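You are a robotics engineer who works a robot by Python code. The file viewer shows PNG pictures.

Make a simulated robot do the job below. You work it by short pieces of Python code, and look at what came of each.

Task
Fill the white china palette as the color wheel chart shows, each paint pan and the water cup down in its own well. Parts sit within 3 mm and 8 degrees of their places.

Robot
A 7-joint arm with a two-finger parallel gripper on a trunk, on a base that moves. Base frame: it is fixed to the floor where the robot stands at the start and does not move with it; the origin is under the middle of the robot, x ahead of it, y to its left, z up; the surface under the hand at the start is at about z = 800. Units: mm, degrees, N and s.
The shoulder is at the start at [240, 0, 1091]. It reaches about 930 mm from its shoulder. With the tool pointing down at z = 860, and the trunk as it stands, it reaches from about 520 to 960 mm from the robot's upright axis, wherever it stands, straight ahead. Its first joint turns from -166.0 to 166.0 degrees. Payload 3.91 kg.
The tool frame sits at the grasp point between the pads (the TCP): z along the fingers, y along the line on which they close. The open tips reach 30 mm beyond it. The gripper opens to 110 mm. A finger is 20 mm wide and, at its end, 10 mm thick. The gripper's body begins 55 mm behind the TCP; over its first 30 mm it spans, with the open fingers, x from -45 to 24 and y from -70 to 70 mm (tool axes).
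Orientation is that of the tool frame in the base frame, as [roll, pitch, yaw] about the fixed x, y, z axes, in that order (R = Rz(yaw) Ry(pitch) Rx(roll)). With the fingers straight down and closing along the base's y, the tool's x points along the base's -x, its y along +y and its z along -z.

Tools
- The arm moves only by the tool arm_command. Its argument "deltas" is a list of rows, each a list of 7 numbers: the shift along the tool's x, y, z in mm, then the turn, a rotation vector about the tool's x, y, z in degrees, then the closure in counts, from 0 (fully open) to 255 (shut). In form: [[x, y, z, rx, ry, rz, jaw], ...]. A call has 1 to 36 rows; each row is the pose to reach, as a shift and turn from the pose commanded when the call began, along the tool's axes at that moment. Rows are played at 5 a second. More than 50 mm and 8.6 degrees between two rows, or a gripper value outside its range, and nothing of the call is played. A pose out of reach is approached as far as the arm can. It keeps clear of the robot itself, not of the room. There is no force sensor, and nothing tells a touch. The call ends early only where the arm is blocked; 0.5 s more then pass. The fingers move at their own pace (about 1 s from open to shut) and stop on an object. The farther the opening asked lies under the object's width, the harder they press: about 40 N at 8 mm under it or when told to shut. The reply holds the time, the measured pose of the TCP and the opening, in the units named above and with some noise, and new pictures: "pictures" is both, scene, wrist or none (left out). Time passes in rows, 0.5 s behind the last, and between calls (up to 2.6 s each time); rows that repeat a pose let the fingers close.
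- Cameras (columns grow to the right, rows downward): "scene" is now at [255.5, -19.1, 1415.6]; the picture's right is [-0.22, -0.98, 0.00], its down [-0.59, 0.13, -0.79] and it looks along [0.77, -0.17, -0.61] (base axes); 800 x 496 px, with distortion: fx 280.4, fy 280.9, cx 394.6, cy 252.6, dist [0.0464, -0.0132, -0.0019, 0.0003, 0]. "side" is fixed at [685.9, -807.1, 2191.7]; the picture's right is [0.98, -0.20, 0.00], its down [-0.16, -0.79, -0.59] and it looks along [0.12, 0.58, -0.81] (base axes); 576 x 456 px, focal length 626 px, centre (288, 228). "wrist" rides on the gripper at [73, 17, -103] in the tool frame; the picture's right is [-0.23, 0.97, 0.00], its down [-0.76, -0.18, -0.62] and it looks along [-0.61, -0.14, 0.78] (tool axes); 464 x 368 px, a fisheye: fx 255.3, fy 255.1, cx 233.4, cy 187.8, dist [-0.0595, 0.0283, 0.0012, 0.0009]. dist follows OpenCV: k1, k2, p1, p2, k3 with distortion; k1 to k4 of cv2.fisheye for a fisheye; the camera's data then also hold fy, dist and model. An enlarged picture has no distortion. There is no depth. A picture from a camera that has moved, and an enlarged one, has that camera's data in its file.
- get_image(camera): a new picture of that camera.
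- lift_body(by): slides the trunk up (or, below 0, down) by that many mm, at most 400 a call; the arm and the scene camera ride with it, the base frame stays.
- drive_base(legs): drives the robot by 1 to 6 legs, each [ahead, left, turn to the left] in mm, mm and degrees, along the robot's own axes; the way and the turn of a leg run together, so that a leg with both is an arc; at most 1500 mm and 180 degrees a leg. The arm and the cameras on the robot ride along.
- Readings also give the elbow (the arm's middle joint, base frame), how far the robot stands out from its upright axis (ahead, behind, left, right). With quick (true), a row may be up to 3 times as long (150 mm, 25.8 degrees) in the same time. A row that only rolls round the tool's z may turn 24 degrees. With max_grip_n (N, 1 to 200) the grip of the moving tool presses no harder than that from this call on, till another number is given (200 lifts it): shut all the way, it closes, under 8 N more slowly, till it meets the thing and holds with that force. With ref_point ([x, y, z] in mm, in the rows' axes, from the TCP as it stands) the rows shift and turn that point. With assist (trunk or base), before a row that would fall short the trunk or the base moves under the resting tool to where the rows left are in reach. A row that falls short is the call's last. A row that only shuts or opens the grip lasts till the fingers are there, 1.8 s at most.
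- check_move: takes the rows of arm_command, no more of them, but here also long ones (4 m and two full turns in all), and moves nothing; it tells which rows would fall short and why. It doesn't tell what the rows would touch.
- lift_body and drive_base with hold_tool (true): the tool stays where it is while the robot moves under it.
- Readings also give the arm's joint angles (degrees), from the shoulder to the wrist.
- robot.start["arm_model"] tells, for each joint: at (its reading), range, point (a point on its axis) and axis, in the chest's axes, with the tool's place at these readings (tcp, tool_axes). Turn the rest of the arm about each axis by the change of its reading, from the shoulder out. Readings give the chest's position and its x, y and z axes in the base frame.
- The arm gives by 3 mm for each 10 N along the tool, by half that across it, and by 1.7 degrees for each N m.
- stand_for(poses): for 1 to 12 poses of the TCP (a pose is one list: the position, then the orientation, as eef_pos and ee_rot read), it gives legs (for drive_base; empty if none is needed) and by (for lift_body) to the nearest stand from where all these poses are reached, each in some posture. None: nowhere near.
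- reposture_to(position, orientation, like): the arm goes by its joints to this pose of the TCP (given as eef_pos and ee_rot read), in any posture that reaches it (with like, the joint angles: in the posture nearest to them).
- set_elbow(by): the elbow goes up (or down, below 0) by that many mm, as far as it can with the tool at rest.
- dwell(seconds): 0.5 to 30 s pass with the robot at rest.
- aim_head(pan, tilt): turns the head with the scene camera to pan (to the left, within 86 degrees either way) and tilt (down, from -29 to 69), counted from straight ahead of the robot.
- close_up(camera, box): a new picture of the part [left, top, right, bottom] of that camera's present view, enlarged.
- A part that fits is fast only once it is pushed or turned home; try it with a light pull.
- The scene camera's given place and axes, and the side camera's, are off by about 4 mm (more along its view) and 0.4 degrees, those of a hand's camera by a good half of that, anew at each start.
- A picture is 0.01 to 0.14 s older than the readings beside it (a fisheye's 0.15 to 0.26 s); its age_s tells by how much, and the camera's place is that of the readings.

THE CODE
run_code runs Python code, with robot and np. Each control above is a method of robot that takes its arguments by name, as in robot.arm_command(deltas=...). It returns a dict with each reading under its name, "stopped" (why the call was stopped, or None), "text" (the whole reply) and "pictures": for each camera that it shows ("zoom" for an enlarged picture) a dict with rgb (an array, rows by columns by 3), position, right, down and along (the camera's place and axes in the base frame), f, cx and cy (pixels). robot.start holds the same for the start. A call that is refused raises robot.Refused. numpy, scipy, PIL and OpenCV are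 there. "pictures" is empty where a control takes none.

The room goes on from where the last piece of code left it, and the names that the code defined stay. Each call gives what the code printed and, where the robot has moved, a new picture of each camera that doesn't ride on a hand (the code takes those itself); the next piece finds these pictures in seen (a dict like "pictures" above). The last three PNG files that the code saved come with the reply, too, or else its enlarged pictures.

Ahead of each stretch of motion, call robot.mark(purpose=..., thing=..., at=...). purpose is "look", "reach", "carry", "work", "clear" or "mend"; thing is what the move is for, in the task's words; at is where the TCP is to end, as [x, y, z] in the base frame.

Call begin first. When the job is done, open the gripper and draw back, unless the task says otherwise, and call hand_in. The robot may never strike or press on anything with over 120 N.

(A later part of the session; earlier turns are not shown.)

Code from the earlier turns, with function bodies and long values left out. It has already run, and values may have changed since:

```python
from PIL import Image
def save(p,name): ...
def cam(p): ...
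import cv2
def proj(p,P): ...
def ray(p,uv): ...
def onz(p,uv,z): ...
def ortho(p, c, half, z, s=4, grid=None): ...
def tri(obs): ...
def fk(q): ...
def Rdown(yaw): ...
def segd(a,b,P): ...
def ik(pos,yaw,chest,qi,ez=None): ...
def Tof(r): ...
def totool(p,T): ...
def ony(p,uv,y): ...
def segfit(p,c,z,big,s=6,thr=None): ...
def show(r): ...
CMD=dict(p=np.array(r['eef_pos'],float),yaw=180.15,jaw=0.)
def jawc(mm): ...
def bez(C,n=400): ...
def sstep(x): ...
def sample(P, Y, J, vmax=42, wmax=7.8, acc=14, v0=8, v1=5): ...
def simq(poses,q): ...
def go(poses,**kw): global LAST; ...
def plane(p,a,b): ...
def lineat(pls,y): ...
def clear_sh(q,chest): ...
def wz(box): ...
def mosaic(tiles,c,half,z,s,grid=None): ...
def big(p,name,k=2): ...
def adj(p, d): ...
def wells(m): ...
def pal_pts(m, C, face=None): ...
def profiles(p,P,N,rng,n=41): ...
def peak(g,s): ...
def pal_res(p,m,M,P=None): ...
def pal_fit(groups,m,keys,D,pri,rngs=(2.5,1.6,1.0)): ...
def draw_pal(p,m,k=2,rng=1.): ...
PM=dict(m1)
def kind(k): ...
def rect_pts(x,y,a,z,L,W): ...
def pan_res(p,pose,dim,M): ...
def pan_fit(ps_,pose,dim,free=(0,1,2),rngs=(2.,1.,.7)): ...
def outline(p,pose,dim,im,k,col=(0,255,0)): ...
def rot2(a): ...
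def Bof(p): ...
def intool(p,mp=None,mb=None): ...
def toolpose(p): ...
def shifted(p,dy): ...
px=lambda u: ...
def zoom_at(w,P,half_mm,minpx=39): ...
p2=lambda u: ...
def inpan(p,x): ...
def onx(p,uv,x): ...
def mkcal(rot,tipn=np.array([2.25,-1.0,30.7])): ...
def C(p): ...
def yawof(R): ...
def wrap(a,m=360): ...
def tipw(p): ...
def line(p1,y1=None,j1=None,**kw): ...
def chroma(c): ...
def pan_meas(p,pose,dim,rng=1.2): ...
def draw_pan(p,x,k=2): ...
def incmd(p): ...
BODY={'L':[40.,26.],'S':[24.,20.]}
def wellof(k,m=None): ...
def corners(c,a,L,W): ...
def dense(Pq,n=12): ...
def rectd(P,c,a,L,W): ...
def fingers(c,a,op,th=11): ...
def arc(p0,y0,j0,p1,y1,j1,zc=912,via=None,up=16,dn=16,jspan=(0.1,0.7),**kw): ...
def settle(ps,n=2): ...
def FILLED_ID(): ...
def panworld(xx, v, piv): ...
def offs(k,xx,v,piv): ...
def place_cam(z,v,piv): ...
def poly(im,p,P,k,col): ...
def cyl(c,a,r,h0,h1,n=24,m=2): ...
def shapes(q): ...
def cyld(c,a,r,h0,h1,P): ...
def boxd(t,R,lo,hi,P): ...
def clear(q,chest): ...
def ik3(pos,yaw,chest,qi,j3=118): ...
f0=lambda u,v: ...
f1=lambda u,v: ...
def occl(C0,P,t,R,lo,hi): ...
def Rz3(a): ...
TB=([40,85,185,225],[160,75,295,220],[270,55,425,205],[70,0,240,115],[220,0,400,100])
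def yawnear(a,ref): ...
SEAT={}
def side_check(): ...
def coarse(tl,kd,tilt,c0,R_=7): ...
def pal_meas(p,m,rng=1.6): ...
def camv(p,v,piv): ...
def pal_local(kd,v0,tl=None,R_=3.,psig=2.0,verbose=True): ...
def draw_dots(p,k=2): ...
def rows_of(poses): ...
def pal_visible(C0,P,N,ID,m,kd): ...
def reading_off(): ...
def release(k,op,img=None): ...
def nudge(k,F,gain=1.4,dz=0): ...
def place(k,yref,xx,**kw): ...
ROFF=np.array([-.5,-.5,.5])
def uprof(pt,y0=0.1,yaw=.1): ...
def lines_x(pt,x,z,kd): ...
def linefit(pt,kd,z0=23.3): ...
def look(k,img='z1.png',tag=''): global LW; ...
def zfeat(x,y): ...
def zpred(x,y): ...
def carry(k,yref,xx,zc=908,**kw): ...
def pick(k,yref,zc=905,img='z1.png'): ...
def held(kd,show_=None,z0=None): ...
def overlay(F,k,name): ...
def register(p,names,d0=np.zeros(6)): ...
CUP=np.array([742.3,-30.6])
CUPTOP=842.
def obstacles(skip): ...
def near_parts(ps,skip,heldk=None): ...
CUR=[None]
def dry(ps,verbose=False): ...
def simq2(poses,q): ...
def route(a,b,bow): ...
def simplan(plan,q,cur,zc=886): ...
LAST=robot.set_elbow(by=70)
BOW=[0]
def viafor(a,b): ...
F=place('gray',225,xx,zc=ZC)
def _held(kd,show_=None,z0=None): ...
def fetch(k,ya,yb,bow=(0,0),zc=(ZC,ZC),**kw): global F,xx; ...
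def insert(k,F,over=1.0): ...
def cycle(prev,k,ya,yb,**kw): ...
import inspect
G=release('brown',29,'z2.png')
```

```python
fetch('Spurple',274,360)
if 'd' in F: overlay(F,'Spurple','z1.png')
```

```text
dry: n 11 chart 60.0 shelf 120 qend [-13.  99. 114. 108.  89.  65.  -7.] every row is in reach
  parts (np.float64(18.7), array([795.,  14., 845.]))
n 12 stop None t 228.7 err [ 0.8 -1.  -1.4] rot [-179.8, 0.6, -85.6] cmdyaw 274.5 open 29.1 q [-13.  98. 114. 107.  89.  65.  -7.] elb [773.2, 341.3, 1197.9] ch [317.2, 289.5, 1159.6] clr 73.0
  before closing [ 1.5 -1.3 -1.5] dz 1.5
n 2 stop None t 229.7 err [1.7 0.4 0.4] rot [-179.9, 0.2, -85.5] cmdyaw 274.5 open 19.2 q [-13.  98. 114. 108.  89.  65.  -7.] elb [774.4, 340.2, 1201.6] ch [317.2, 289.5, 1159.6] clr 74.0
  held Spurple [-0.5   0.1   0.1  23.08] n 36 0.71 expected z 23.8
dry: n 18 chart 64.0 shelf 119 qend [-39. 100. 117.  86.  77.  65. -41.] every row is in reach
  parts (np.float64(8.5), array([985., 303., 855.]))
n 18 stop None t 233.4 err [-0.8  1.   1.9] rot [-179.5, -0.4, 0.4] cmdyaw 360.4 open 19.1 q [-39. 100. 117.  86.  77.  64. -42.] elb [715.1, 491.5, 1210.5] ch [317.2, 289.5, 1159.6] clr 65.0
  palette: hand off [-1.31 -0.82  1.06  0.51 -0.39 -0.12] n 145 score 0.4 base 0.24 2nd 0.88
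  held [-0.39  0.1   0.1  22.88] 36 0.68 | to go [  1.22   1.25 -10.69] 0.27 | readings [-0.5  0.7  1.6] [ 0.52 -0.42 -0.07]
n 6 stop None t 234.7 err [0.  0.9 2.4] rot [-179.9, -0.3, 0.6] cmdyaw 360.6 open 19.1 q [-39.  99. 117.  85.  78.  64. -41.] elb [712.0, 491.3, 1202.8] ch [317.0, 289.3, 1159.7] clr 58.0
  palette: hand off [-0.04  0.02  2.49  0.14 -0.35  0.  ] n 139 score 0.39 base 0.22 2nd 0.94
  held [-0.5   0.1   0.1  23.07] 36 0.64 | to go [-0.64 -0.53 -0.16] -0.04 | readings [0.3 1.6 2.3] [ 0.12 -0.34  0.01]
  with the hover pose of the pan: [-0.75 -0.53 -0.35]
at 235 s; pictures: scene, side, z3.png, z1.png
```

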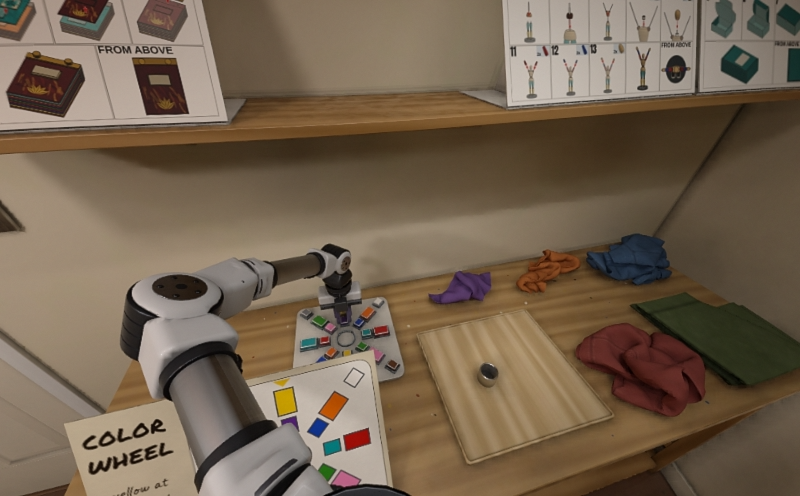

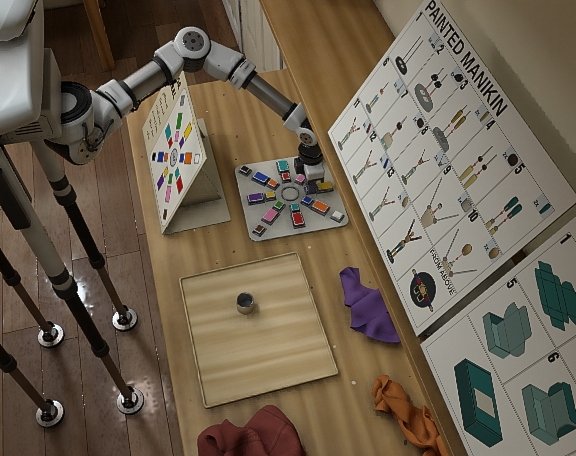

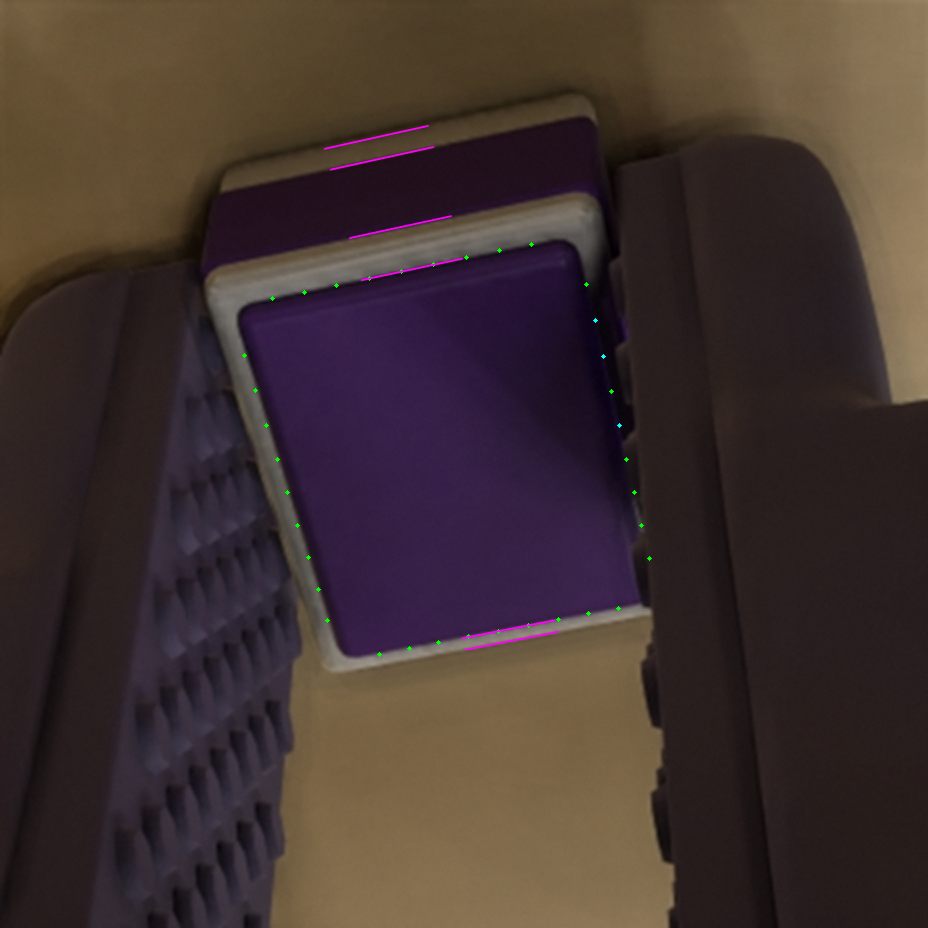

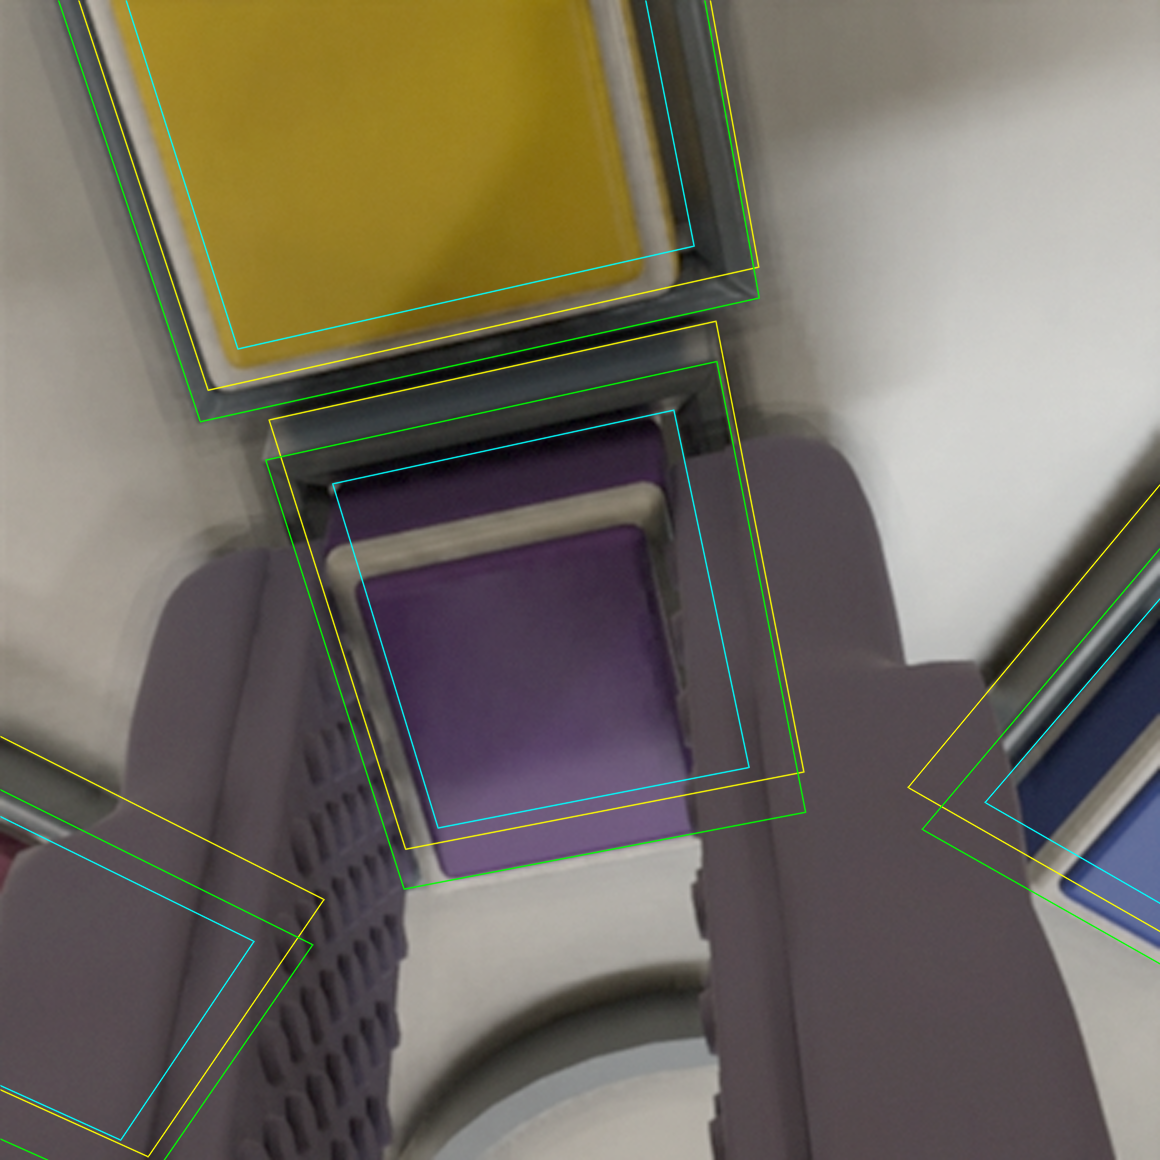

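```python
G=release('Spurple',26); print(G['d'],G['da'],LAST['opening'])
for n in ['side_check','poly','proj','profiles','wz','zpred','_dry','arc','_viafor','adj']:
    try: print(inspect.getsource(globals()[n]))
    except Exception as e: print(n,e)
print(CUP,CUPTOP,TB,ROFF,PM)
```

```text
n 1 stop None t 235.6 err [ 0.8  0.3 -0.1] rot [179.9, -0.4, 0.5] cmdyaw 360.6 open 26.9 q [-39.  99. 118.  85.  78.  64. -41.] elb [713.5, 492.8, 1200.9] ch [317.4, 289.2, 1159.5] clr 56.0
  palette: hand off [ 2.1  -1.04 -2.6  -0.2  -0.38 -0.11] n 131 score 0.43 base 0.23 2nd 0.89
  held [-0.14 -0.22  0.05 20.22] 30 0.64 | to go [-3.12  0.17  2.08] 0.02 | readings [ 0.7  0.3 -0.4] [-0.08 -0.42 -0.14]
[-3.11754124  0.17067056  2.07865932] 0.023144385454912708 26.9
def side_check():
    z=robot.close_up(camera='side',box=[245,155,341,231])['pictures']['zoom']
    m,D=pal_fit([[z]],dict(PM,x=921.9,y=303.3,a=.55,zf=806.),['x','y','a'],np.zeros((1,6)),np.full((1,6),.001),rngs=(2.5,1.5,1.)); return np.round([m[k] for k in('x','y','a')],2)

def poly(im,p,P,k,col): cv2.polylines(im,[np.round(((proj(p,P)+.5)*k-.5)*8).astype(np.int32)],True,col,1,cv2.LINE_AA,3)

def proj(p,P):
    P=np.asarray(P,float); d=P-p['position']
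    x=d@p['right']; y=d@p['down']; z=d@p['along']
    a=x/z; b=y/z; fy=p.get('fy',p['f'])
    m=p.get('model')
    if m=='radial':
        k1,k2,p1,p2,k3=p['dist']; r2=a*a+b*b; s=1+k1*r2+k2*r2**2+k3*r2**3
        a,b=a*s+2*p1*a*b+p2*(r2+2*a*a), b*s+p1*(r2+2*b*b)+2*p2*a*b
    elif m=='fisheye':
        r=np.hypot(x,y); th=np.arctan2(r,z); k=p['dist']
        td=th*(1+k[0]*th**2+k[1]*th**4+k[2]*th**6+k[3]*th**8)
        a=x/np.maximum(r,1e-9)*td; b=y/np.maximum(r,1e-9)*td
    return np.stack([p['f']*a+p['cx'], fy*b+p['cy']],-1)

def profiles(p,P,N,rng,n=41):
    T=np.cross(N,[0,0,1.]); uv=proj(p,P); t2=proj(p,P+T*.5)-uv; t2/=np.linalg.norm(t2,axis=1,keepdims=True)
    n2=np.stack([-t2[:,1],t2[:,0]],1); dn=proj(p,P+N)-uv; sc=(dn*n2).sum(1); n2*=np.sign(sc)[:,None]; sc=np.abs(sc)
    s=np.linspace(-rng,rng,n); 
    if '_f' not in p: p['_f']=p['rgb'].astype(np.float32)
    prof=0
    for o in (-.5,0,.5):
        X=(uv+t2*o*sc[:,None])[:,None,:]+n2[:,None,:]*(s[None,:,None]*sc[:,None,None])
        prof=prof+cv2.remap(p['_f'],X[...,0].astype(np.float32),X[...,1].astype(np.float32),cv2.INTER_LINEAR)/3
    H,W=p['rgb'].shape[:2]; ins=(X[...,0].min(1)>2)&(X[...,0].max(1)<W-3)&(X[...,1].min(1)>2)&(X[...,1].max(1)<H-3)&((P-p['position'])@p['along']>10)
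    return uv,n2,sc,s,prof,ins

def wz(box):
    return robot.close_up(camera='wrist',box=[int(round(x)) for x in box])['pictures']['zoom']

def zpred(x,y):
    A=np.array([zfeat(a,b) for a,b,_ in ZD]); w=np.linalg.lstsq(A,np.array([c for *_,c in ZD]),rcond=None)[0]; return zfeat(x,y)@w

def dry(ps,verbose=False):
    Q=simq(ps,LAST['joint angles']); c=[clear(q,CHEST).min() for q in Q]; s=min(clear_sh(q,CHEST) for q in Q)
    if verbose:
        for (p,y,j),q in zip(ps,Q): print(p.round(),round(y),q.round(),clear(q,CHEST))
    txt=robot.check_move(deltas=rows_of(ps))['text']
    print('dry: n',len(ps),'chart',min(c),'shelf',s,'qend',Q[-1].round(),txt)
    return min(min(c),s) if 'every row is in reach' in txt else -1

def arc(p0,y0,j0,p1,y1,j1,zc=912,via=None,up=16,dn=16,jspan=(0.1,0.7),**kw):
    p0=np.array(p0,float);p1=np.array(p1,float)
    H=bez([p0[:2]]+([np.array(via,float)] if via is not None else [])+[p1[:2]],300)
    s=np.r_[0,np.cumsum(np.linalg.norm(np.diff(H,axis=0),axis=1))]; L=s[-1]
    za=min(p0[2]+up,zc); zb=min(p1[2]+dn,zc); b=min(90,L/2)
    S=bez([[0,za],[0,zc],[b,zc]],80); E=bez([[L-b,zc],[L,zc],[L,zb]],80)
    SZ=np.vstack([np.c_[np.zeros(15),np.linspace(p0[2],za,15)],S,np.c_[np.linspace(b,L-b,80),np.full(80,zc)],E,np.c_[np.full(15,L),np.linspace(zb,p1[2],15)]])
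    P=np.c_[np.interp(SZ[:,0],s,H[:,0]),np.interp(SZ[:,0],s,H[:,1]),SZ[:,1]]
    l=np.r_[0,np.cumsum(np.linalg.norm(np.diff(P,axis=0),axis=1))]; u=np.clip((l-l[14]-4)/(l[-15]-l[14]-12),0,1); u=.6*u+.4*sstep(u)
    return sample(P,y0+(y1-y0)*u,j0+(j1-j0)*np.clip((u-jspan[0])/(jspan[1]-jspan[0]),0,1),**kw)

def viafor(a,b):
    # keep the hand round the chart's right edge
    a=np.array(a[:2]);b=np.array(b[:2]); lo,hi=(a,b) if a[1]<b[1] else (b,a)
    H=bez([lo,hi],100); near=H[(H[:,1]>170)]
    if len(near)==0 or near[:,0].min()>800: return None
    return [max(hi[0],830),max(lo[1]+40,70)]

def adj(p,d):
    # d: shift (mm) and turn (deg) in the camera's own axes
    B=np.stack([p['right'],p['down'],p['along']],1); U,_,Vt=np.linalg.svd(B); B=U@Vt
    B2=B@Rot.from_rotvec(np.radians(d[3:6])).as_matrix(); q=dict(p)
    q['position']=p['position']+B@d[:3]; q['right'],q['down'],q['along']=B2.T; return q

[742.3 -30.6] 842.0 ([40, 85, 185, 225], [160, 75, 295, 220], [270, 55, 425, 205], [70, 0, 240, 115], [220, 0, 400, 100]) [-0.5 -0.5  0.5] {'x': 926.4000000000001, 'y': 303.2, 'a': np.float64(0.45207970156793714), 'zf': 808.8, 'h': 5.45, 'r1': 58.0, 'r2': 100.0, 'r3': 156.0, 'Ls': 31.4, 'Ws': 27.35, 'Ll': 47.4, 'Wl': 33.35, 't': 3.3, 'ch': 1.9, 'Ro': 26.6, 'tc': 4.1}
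at 236 s; pictures: scene, side, 797_zoom.png, 798_zoom.png, 799_zoom.png
```

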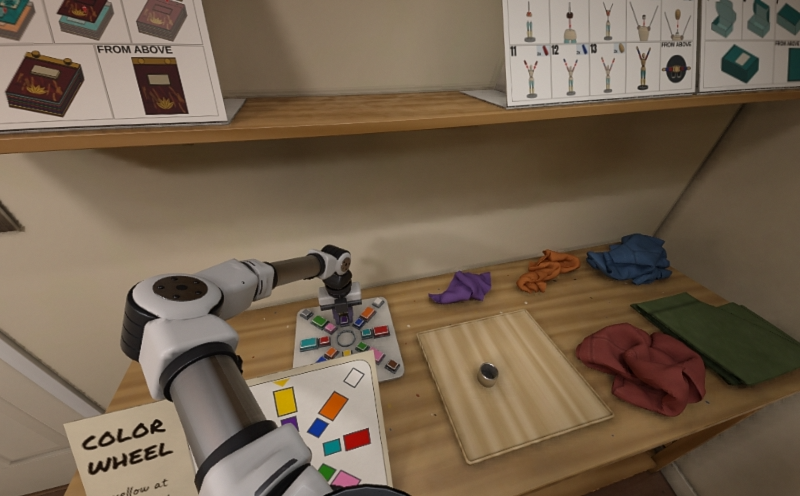

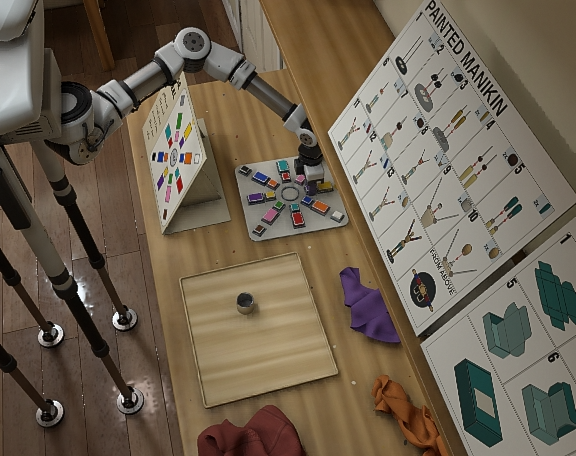

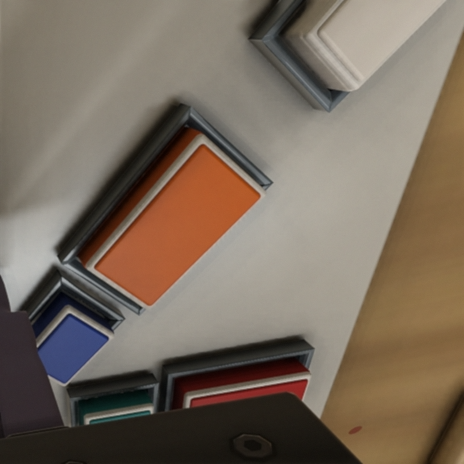

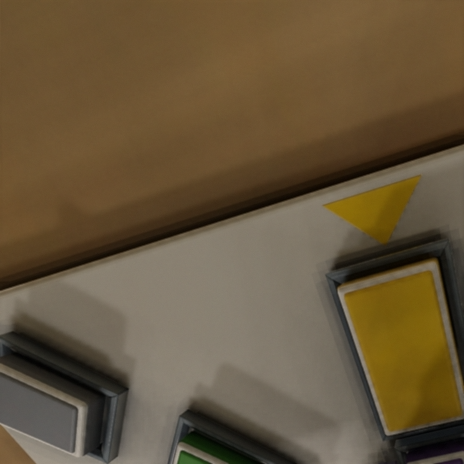

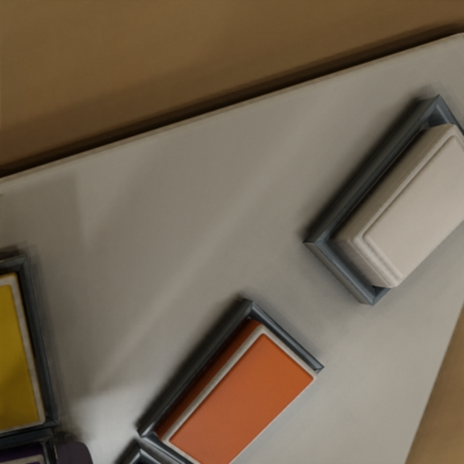

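```python
G=look('Spurple','z2.png',tag='free'); SEAT['Spurple']=(-G['d'],-G['da']); overlay(G,'Spurple','z1.png')
a=robot.close_up(camera='scene',box=[455,350,525,394])['pictures']['zoom']; b=robot.close_up(camera='side',box=[222,284,270,322])['pictures']['zoom']
an=np.linspace(0,2*np.pi,60)
ims=[]
for p in (a,b):
    im=p['rgb'].copy()
    for z in (806,842): poly(im,p,np.c_[CUP[0]+21.7*np.cos(an),CUP[1]+21.7*np.sin(an),np.full(60,z)],1,(0,255,0))
    ims.append(cv2.resize(im,(int(im.shape[1]*500/im.shape[0]),500)))
Image.fromarray(np.hstack(ims)).save('z3.png')
```

```text
palette: hand off [ 2.12 -1.05 -2.58 -0.2  -0.37 -0.12] n 131 score 0.42 base 0.23 2nd 0.89
  held [-0.14 -0.23  0.04 20.22] 30 0.64 | to go [-3.14  0.18  2.06] 0.02 | readings [ 0.7  0.3 -0.4] [-0.08 -0.42 -0.14]
at 236 s; pictures: z2.png, z1.png, z3.png
```

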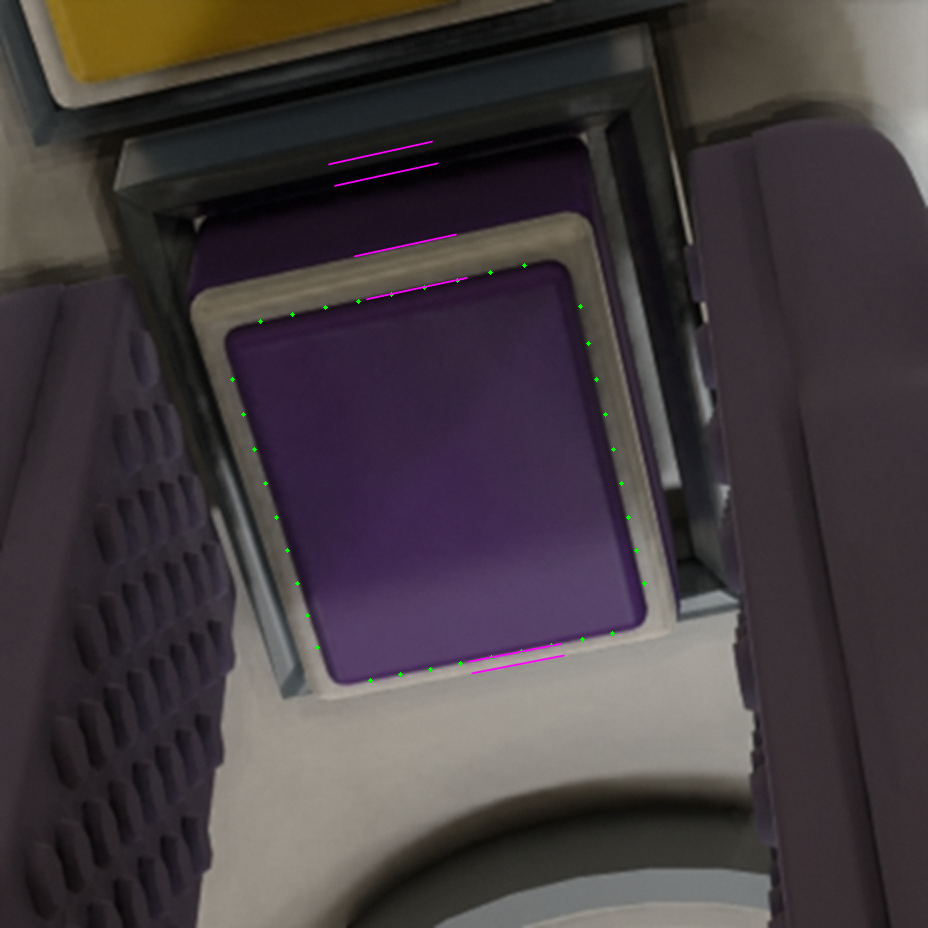

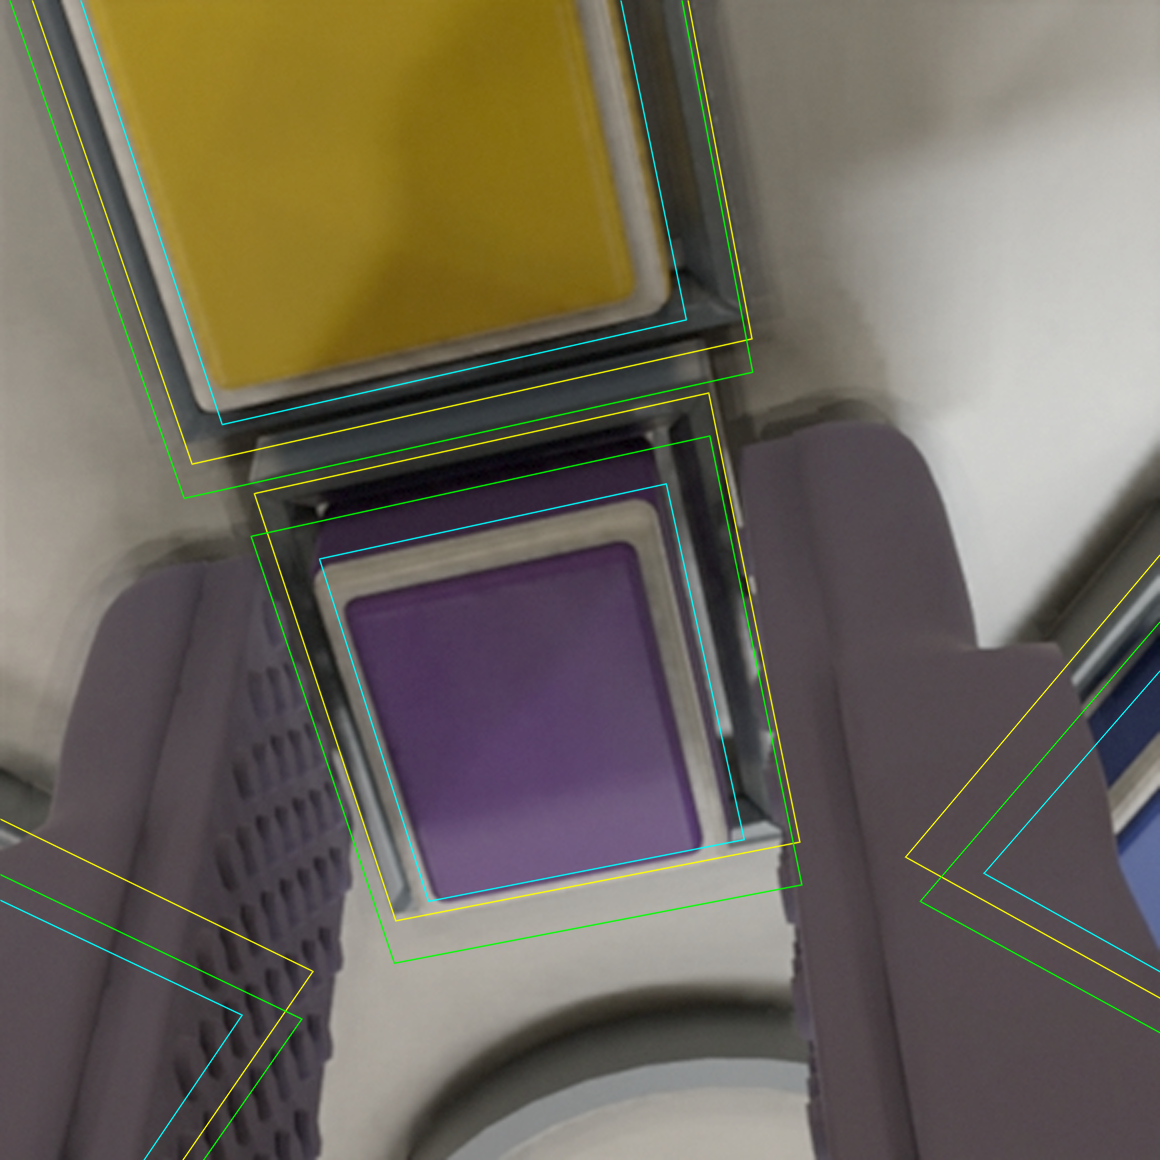

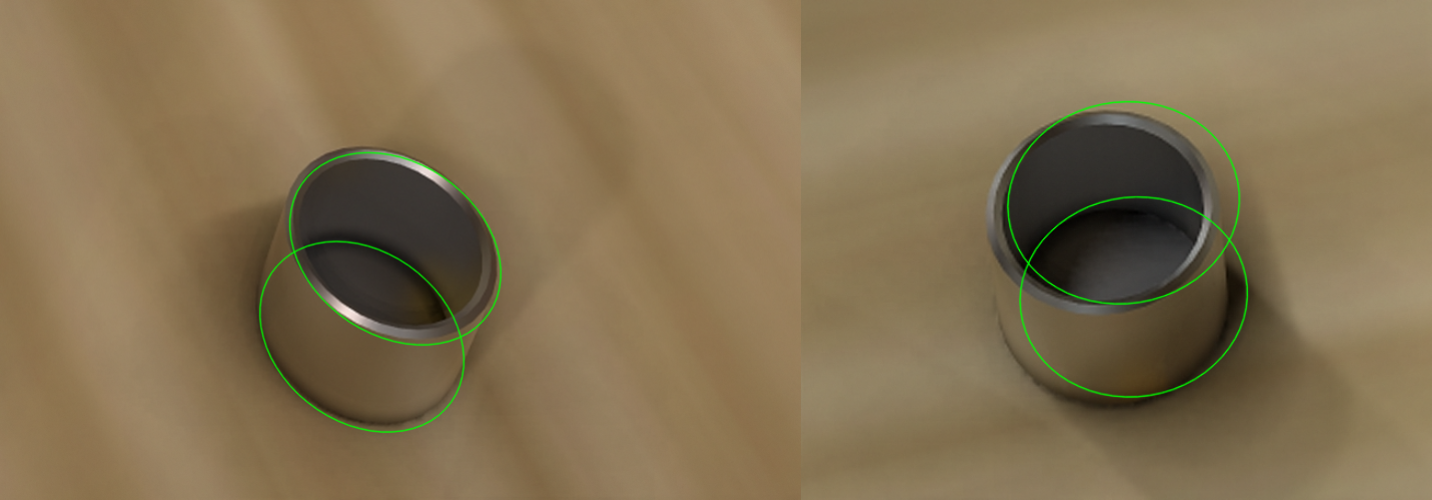

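```python
F2=pal_local('S',np.r_[-.4,-.7,-.3,G['v'][3:]],R_=1.); d,da=offs('Spurple',G['xx'],F2['v'],F2['piv']); print('Spurple to go',d.round(2),round(da,2)); SEAT['Spurple']=(-d,-da)
print(BODY)
CUR[0]='cup'; BOW[0]=0; ZCUP=853.
p1=np.r_[CUP-[.3,0],ZCUP-zpred(*CUP)]
ps=arc(CMD['p'],CMD['yaw'],CMD['jaw'],p1,345.,jawc(57),zc=900,via=viafor(CMD['p'],p1),up=16,dn=28,v0=6,v1=2.,jspan=(.15,.6))
print(near_parts(ps,['Spurple']))
c=dry(ps,True); print(c)
```

```text
palette: hand off [ 0.07 -0.62  0.02 -0.17 -0.31 -0.14] n 135 score 0.37 base 0.23 2nd 0.7
Spurple to go [-1.09 -0.25 -0.54] 0.05
{'L': [40.0, 26.0], 'S': [24.0, 20.0]}
(np.float64(6.4), array([742., -31., 871.]))
[986. 304. 856.] 361 [-39. 100. 117.  85.  77.  65. -41.] [ 64.  90.  95. 143. 200. 233. 244. 230. 272. 244.]
[981. 297. 881.] 360 [-40. 102. 115.  88.  75.  66. -42.] [ 78. 103. 108. 147. 196. 227. 238. 233. 262. 241.]
[960. 269. 896.] 359 [-40. 105. 114.  93.  75.  66. -46.] [ 93. 115. 119. 147. 180. 205. 215. 215. 237. 226.]
[936. 236. 900.] 358 [-38. 106. 113.  98.  76.  65. -51.] [102. 121. 123. 144. 161. 180. 190. 191. 211. 211.]
[911. 202. 900.] 356 [-36. 107. 113. 103.  77.  65. -56.] [108. 124. 122. 140. 143. 159. 168. 170. 190. 201.]
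[887. 169. 900.] 354 [-34. 108. 113. 106.  78.  64. -61.] [113. 125. 119. 134. 126. 144. 153. 151. 175. 200.]
[863. 135. 900.] 352 [-30. 108. 112. 109.  79.  64. -65.] [117. 124. 115. 123. 114. 138. 146. 134. 169. 202.]
[838. 102. 900.] 351 [-26. 108. 112. 111.  80.  63. -69.] [120. 123. 112. 115. 111. 142. 149. 126. 171. 196.]
[814.  68. 900.] 349 [-22. 108. 112. 113.  80.  64. -74.] [121. 121. 108. 112. 118. 155. 159. 129. 182. 198.]
[789.  34. 900.] 347 [-17. 108. 111. 113.  81.  64. -78.] [122. 118. 104. 115. 133. 175. 178. 142. 200. 207.]
[766.   3. 898.] 346 [-12. 107. 111. 113.  81.  64. -82.] [120. 114. 103. 121. 153. 198. 200. 162. 222. 222.]
[748. -22. 892.] 345 [ -8. 107. 112. 112.  82.  64. -85.] [116. 110. 106. 125. 171. 219. 221. 182. 243. 238.]
[742. -31. 875.] 345 [ -6. 105. 113. 112.  84.  63. -86.] [106. 103. 101. 121. 178. 226. 228. 191. 252. 247.]
[742. -31. 860.] 345 [ -5. 104. 115. 111.  85.  62. -87.] [ 99.  97.  95. 116. 178. 225. 229. 192. 253. 250.]
[742. -31. 853.] 345 [ -5. 103. 116. 111.  86.  62. -87.] [ 96.  94.  92. 114. 178. 225. 230. 193. 254. 252.]
dry: n 15 chart 64.0 shelf 102 qend [ -5. 103. 116. 111.  86.  62. -87.] every row is in reach
  parts (np.float64(7.7), array([986., 304., 853.]))
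64.0
at 236 s; pictures: scene, side, 813_zoom.png, 814_zoom.png, 815_zoom.png
```

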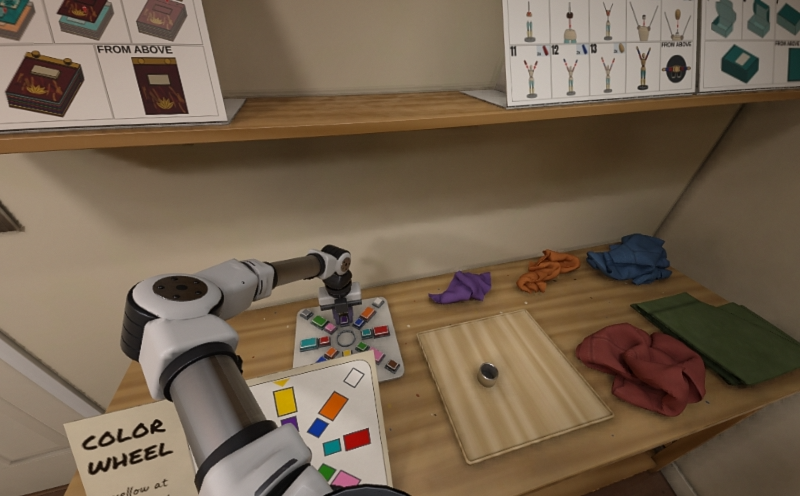

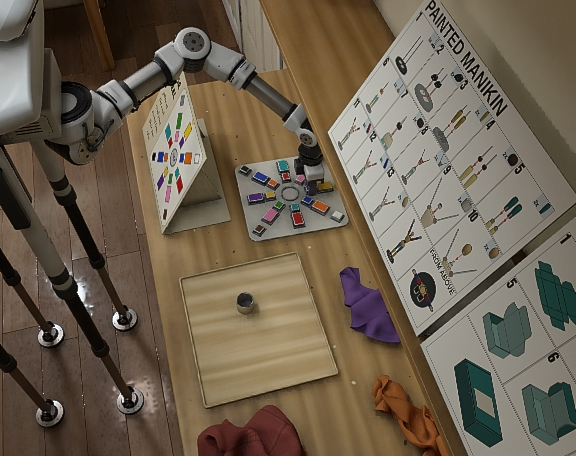

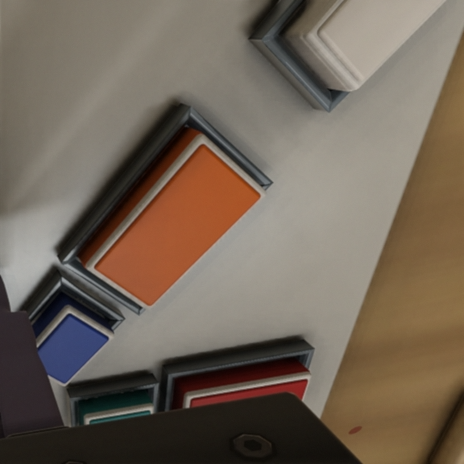

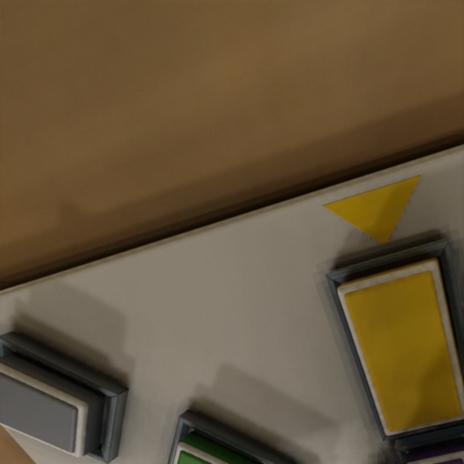

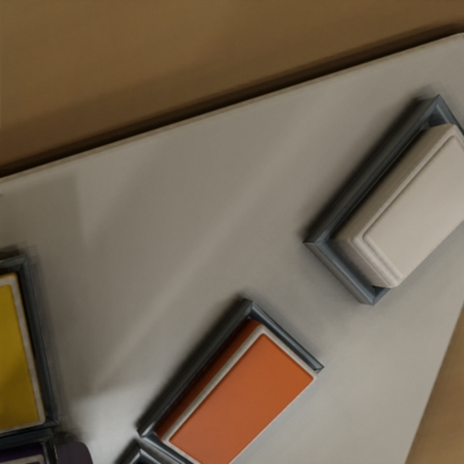

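```python
ps=arc(CMD['p'],CMD['yaw'],CMD['jaw'],p1,345.,jawc(60),zc=905,via=viafor(CMD['p'],p1),up=16,dn=32,v0=6,v1=2.,jspan=(.15,.6))
assert dry(ps)>=22
robot.mark(purpose='reach',thing='water cup',at=[float(CUP[0]),float(CUP[1]),ZCUP])
go(ps+[ps[-1]])
er,tilt=reading_off(); print(er,tilt)
def cupview(name,xy=None,zt=None,R=21.7,H=36):
    z=wz([170,85,300,215]); pt=C(intool(z)); im=cv2.resize(pt['rgb'],None,fx=2.5,fy=2.5,interpolation=cv2.INTER_CUBIC)
    if xy is not None:
        for zz in (zt,zt+H): poly(im,pt,np.c_[xy[0]+R*np.cos(an),xy[1]+R*np.sin(an),np.full(60,zz)],2.5,(0,255,0))
    Image.fromarray(im).save(name); return pt
t=Rdown(CMD['yaw']).T@(np.r_[CUP,842]-(CMD['p']+er)); print(t)
pt=cupview('z1.png',t[:2],t[2])
```

```text
dry: n 15 chart 64.0 shelf 101 qend [ -5. 103. 116. 111.  86.  62. -87.] every row is in reach
  parts (np.float64(7.7), array([986., 304., 853.]))
n 16 stop None t 238.9 err [ 0.4  1.6 -1.8] rot [-179.6, 0.0, -14.7] cmdyaw 345.0 open 59.9 q [ -4. 104. 116. 110.  85.  61. -87.] elb [772.0, 284.7, 1232.4] ch [317.0, 288.9, 1159.4] clr 95.0
[ 1.27259166  0.99169884 -2.65898867] [ 0.39699854 -0.13513184  0.25281798]
[-0.68278086  1.20963276  8.48001817]
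at 239 s; pictures: scene, side, z1.png
```

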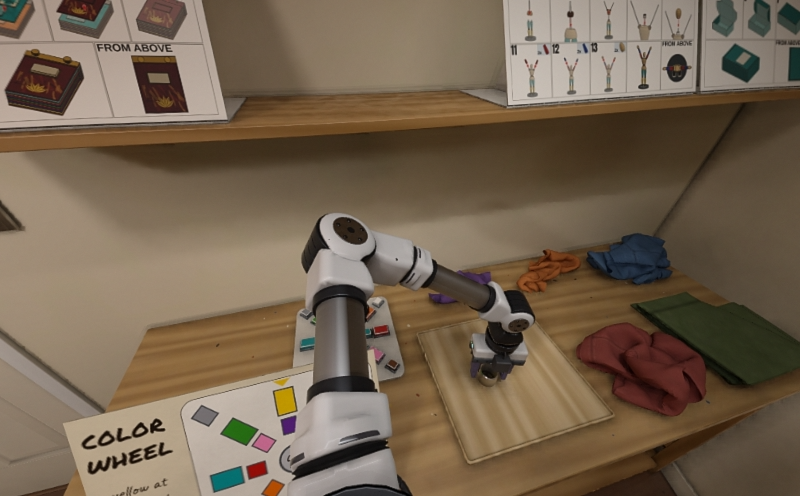

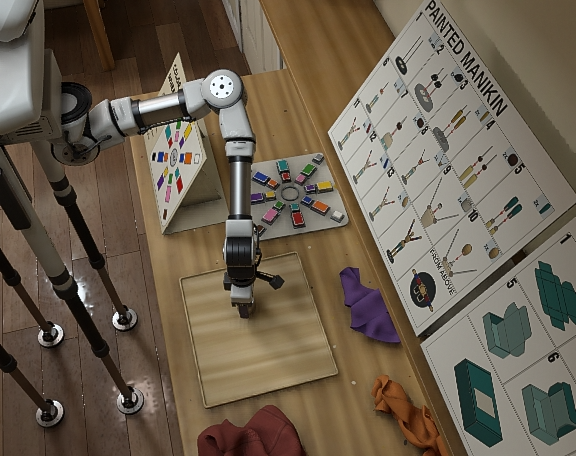

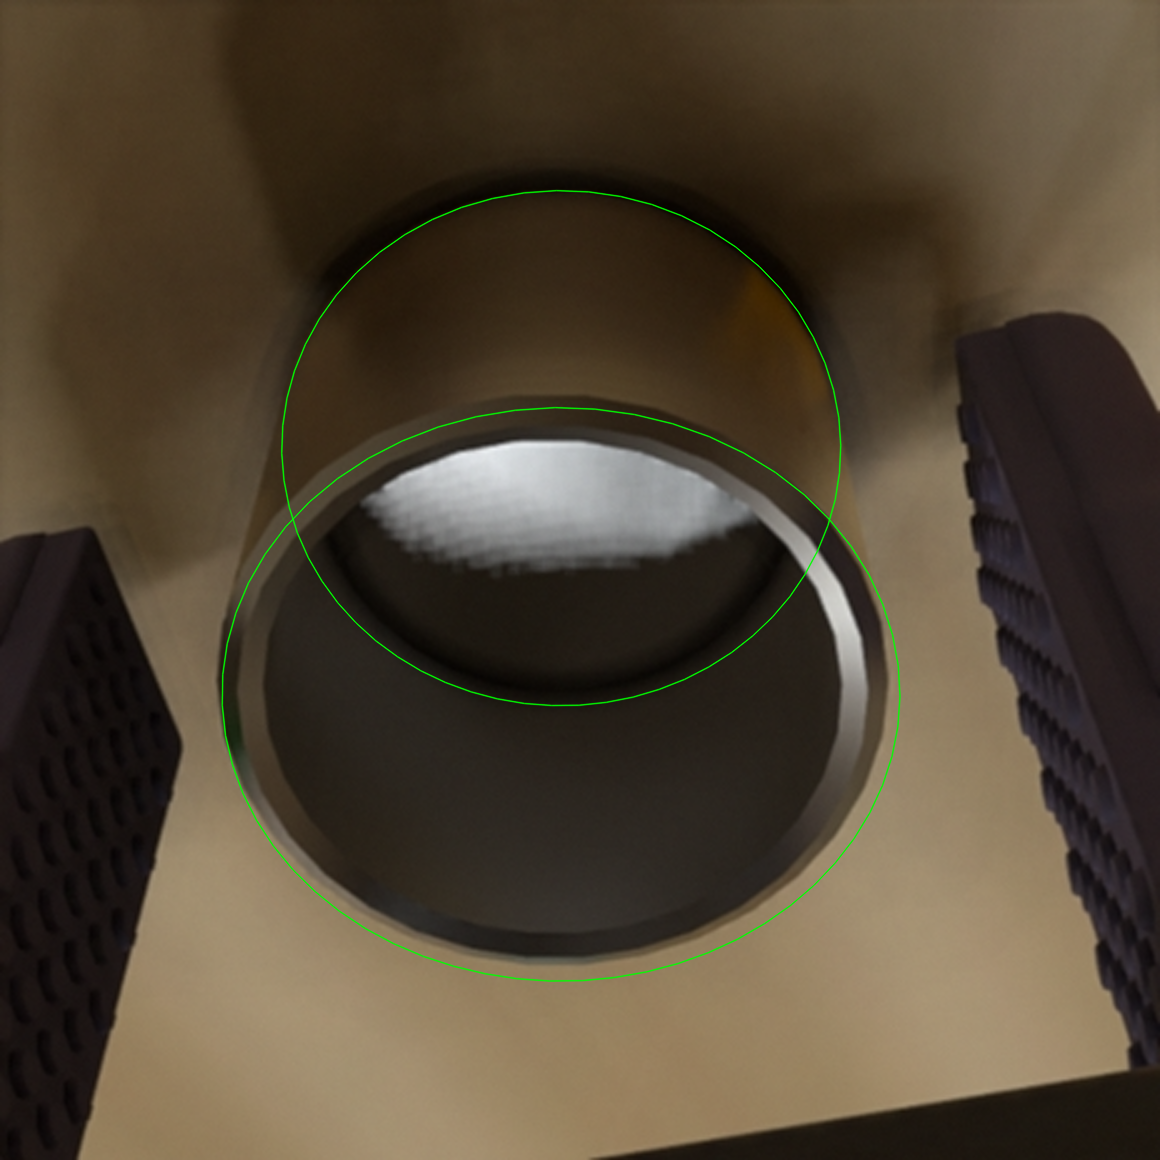

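```python
go([(CMD['p'].copy(),CMD['yaw'],255.)])
er,tilt=reading_off(); ZG=CMD['p'][2]+er[2]; print(er,tilt,ZG,LAST['opening'])
pt=cupview('z1.png',[.3,.1],ZG-842,R=(LAST['opening']+.8)/2)
```

```text
n 1 stop None t 240.3 err [ 0.4  1.6 -1.6] rot [-179.7, 0.0, -14.7] cmdyaw 345.0 open 42.1 q [ -4. 104. 116. 110.  85.  61. -87.] elb [772.0, 284.7, 1232.4] ch [316.9, 288.9, 1159.4] clr 95.0
[ 1.30315249  0.9987305  -2.39321069] [ 0.32551137 -0.13964278  0.25407124] 850.7457961419714 42.1
at 240 s; pictures: scene, side, z1.png
```

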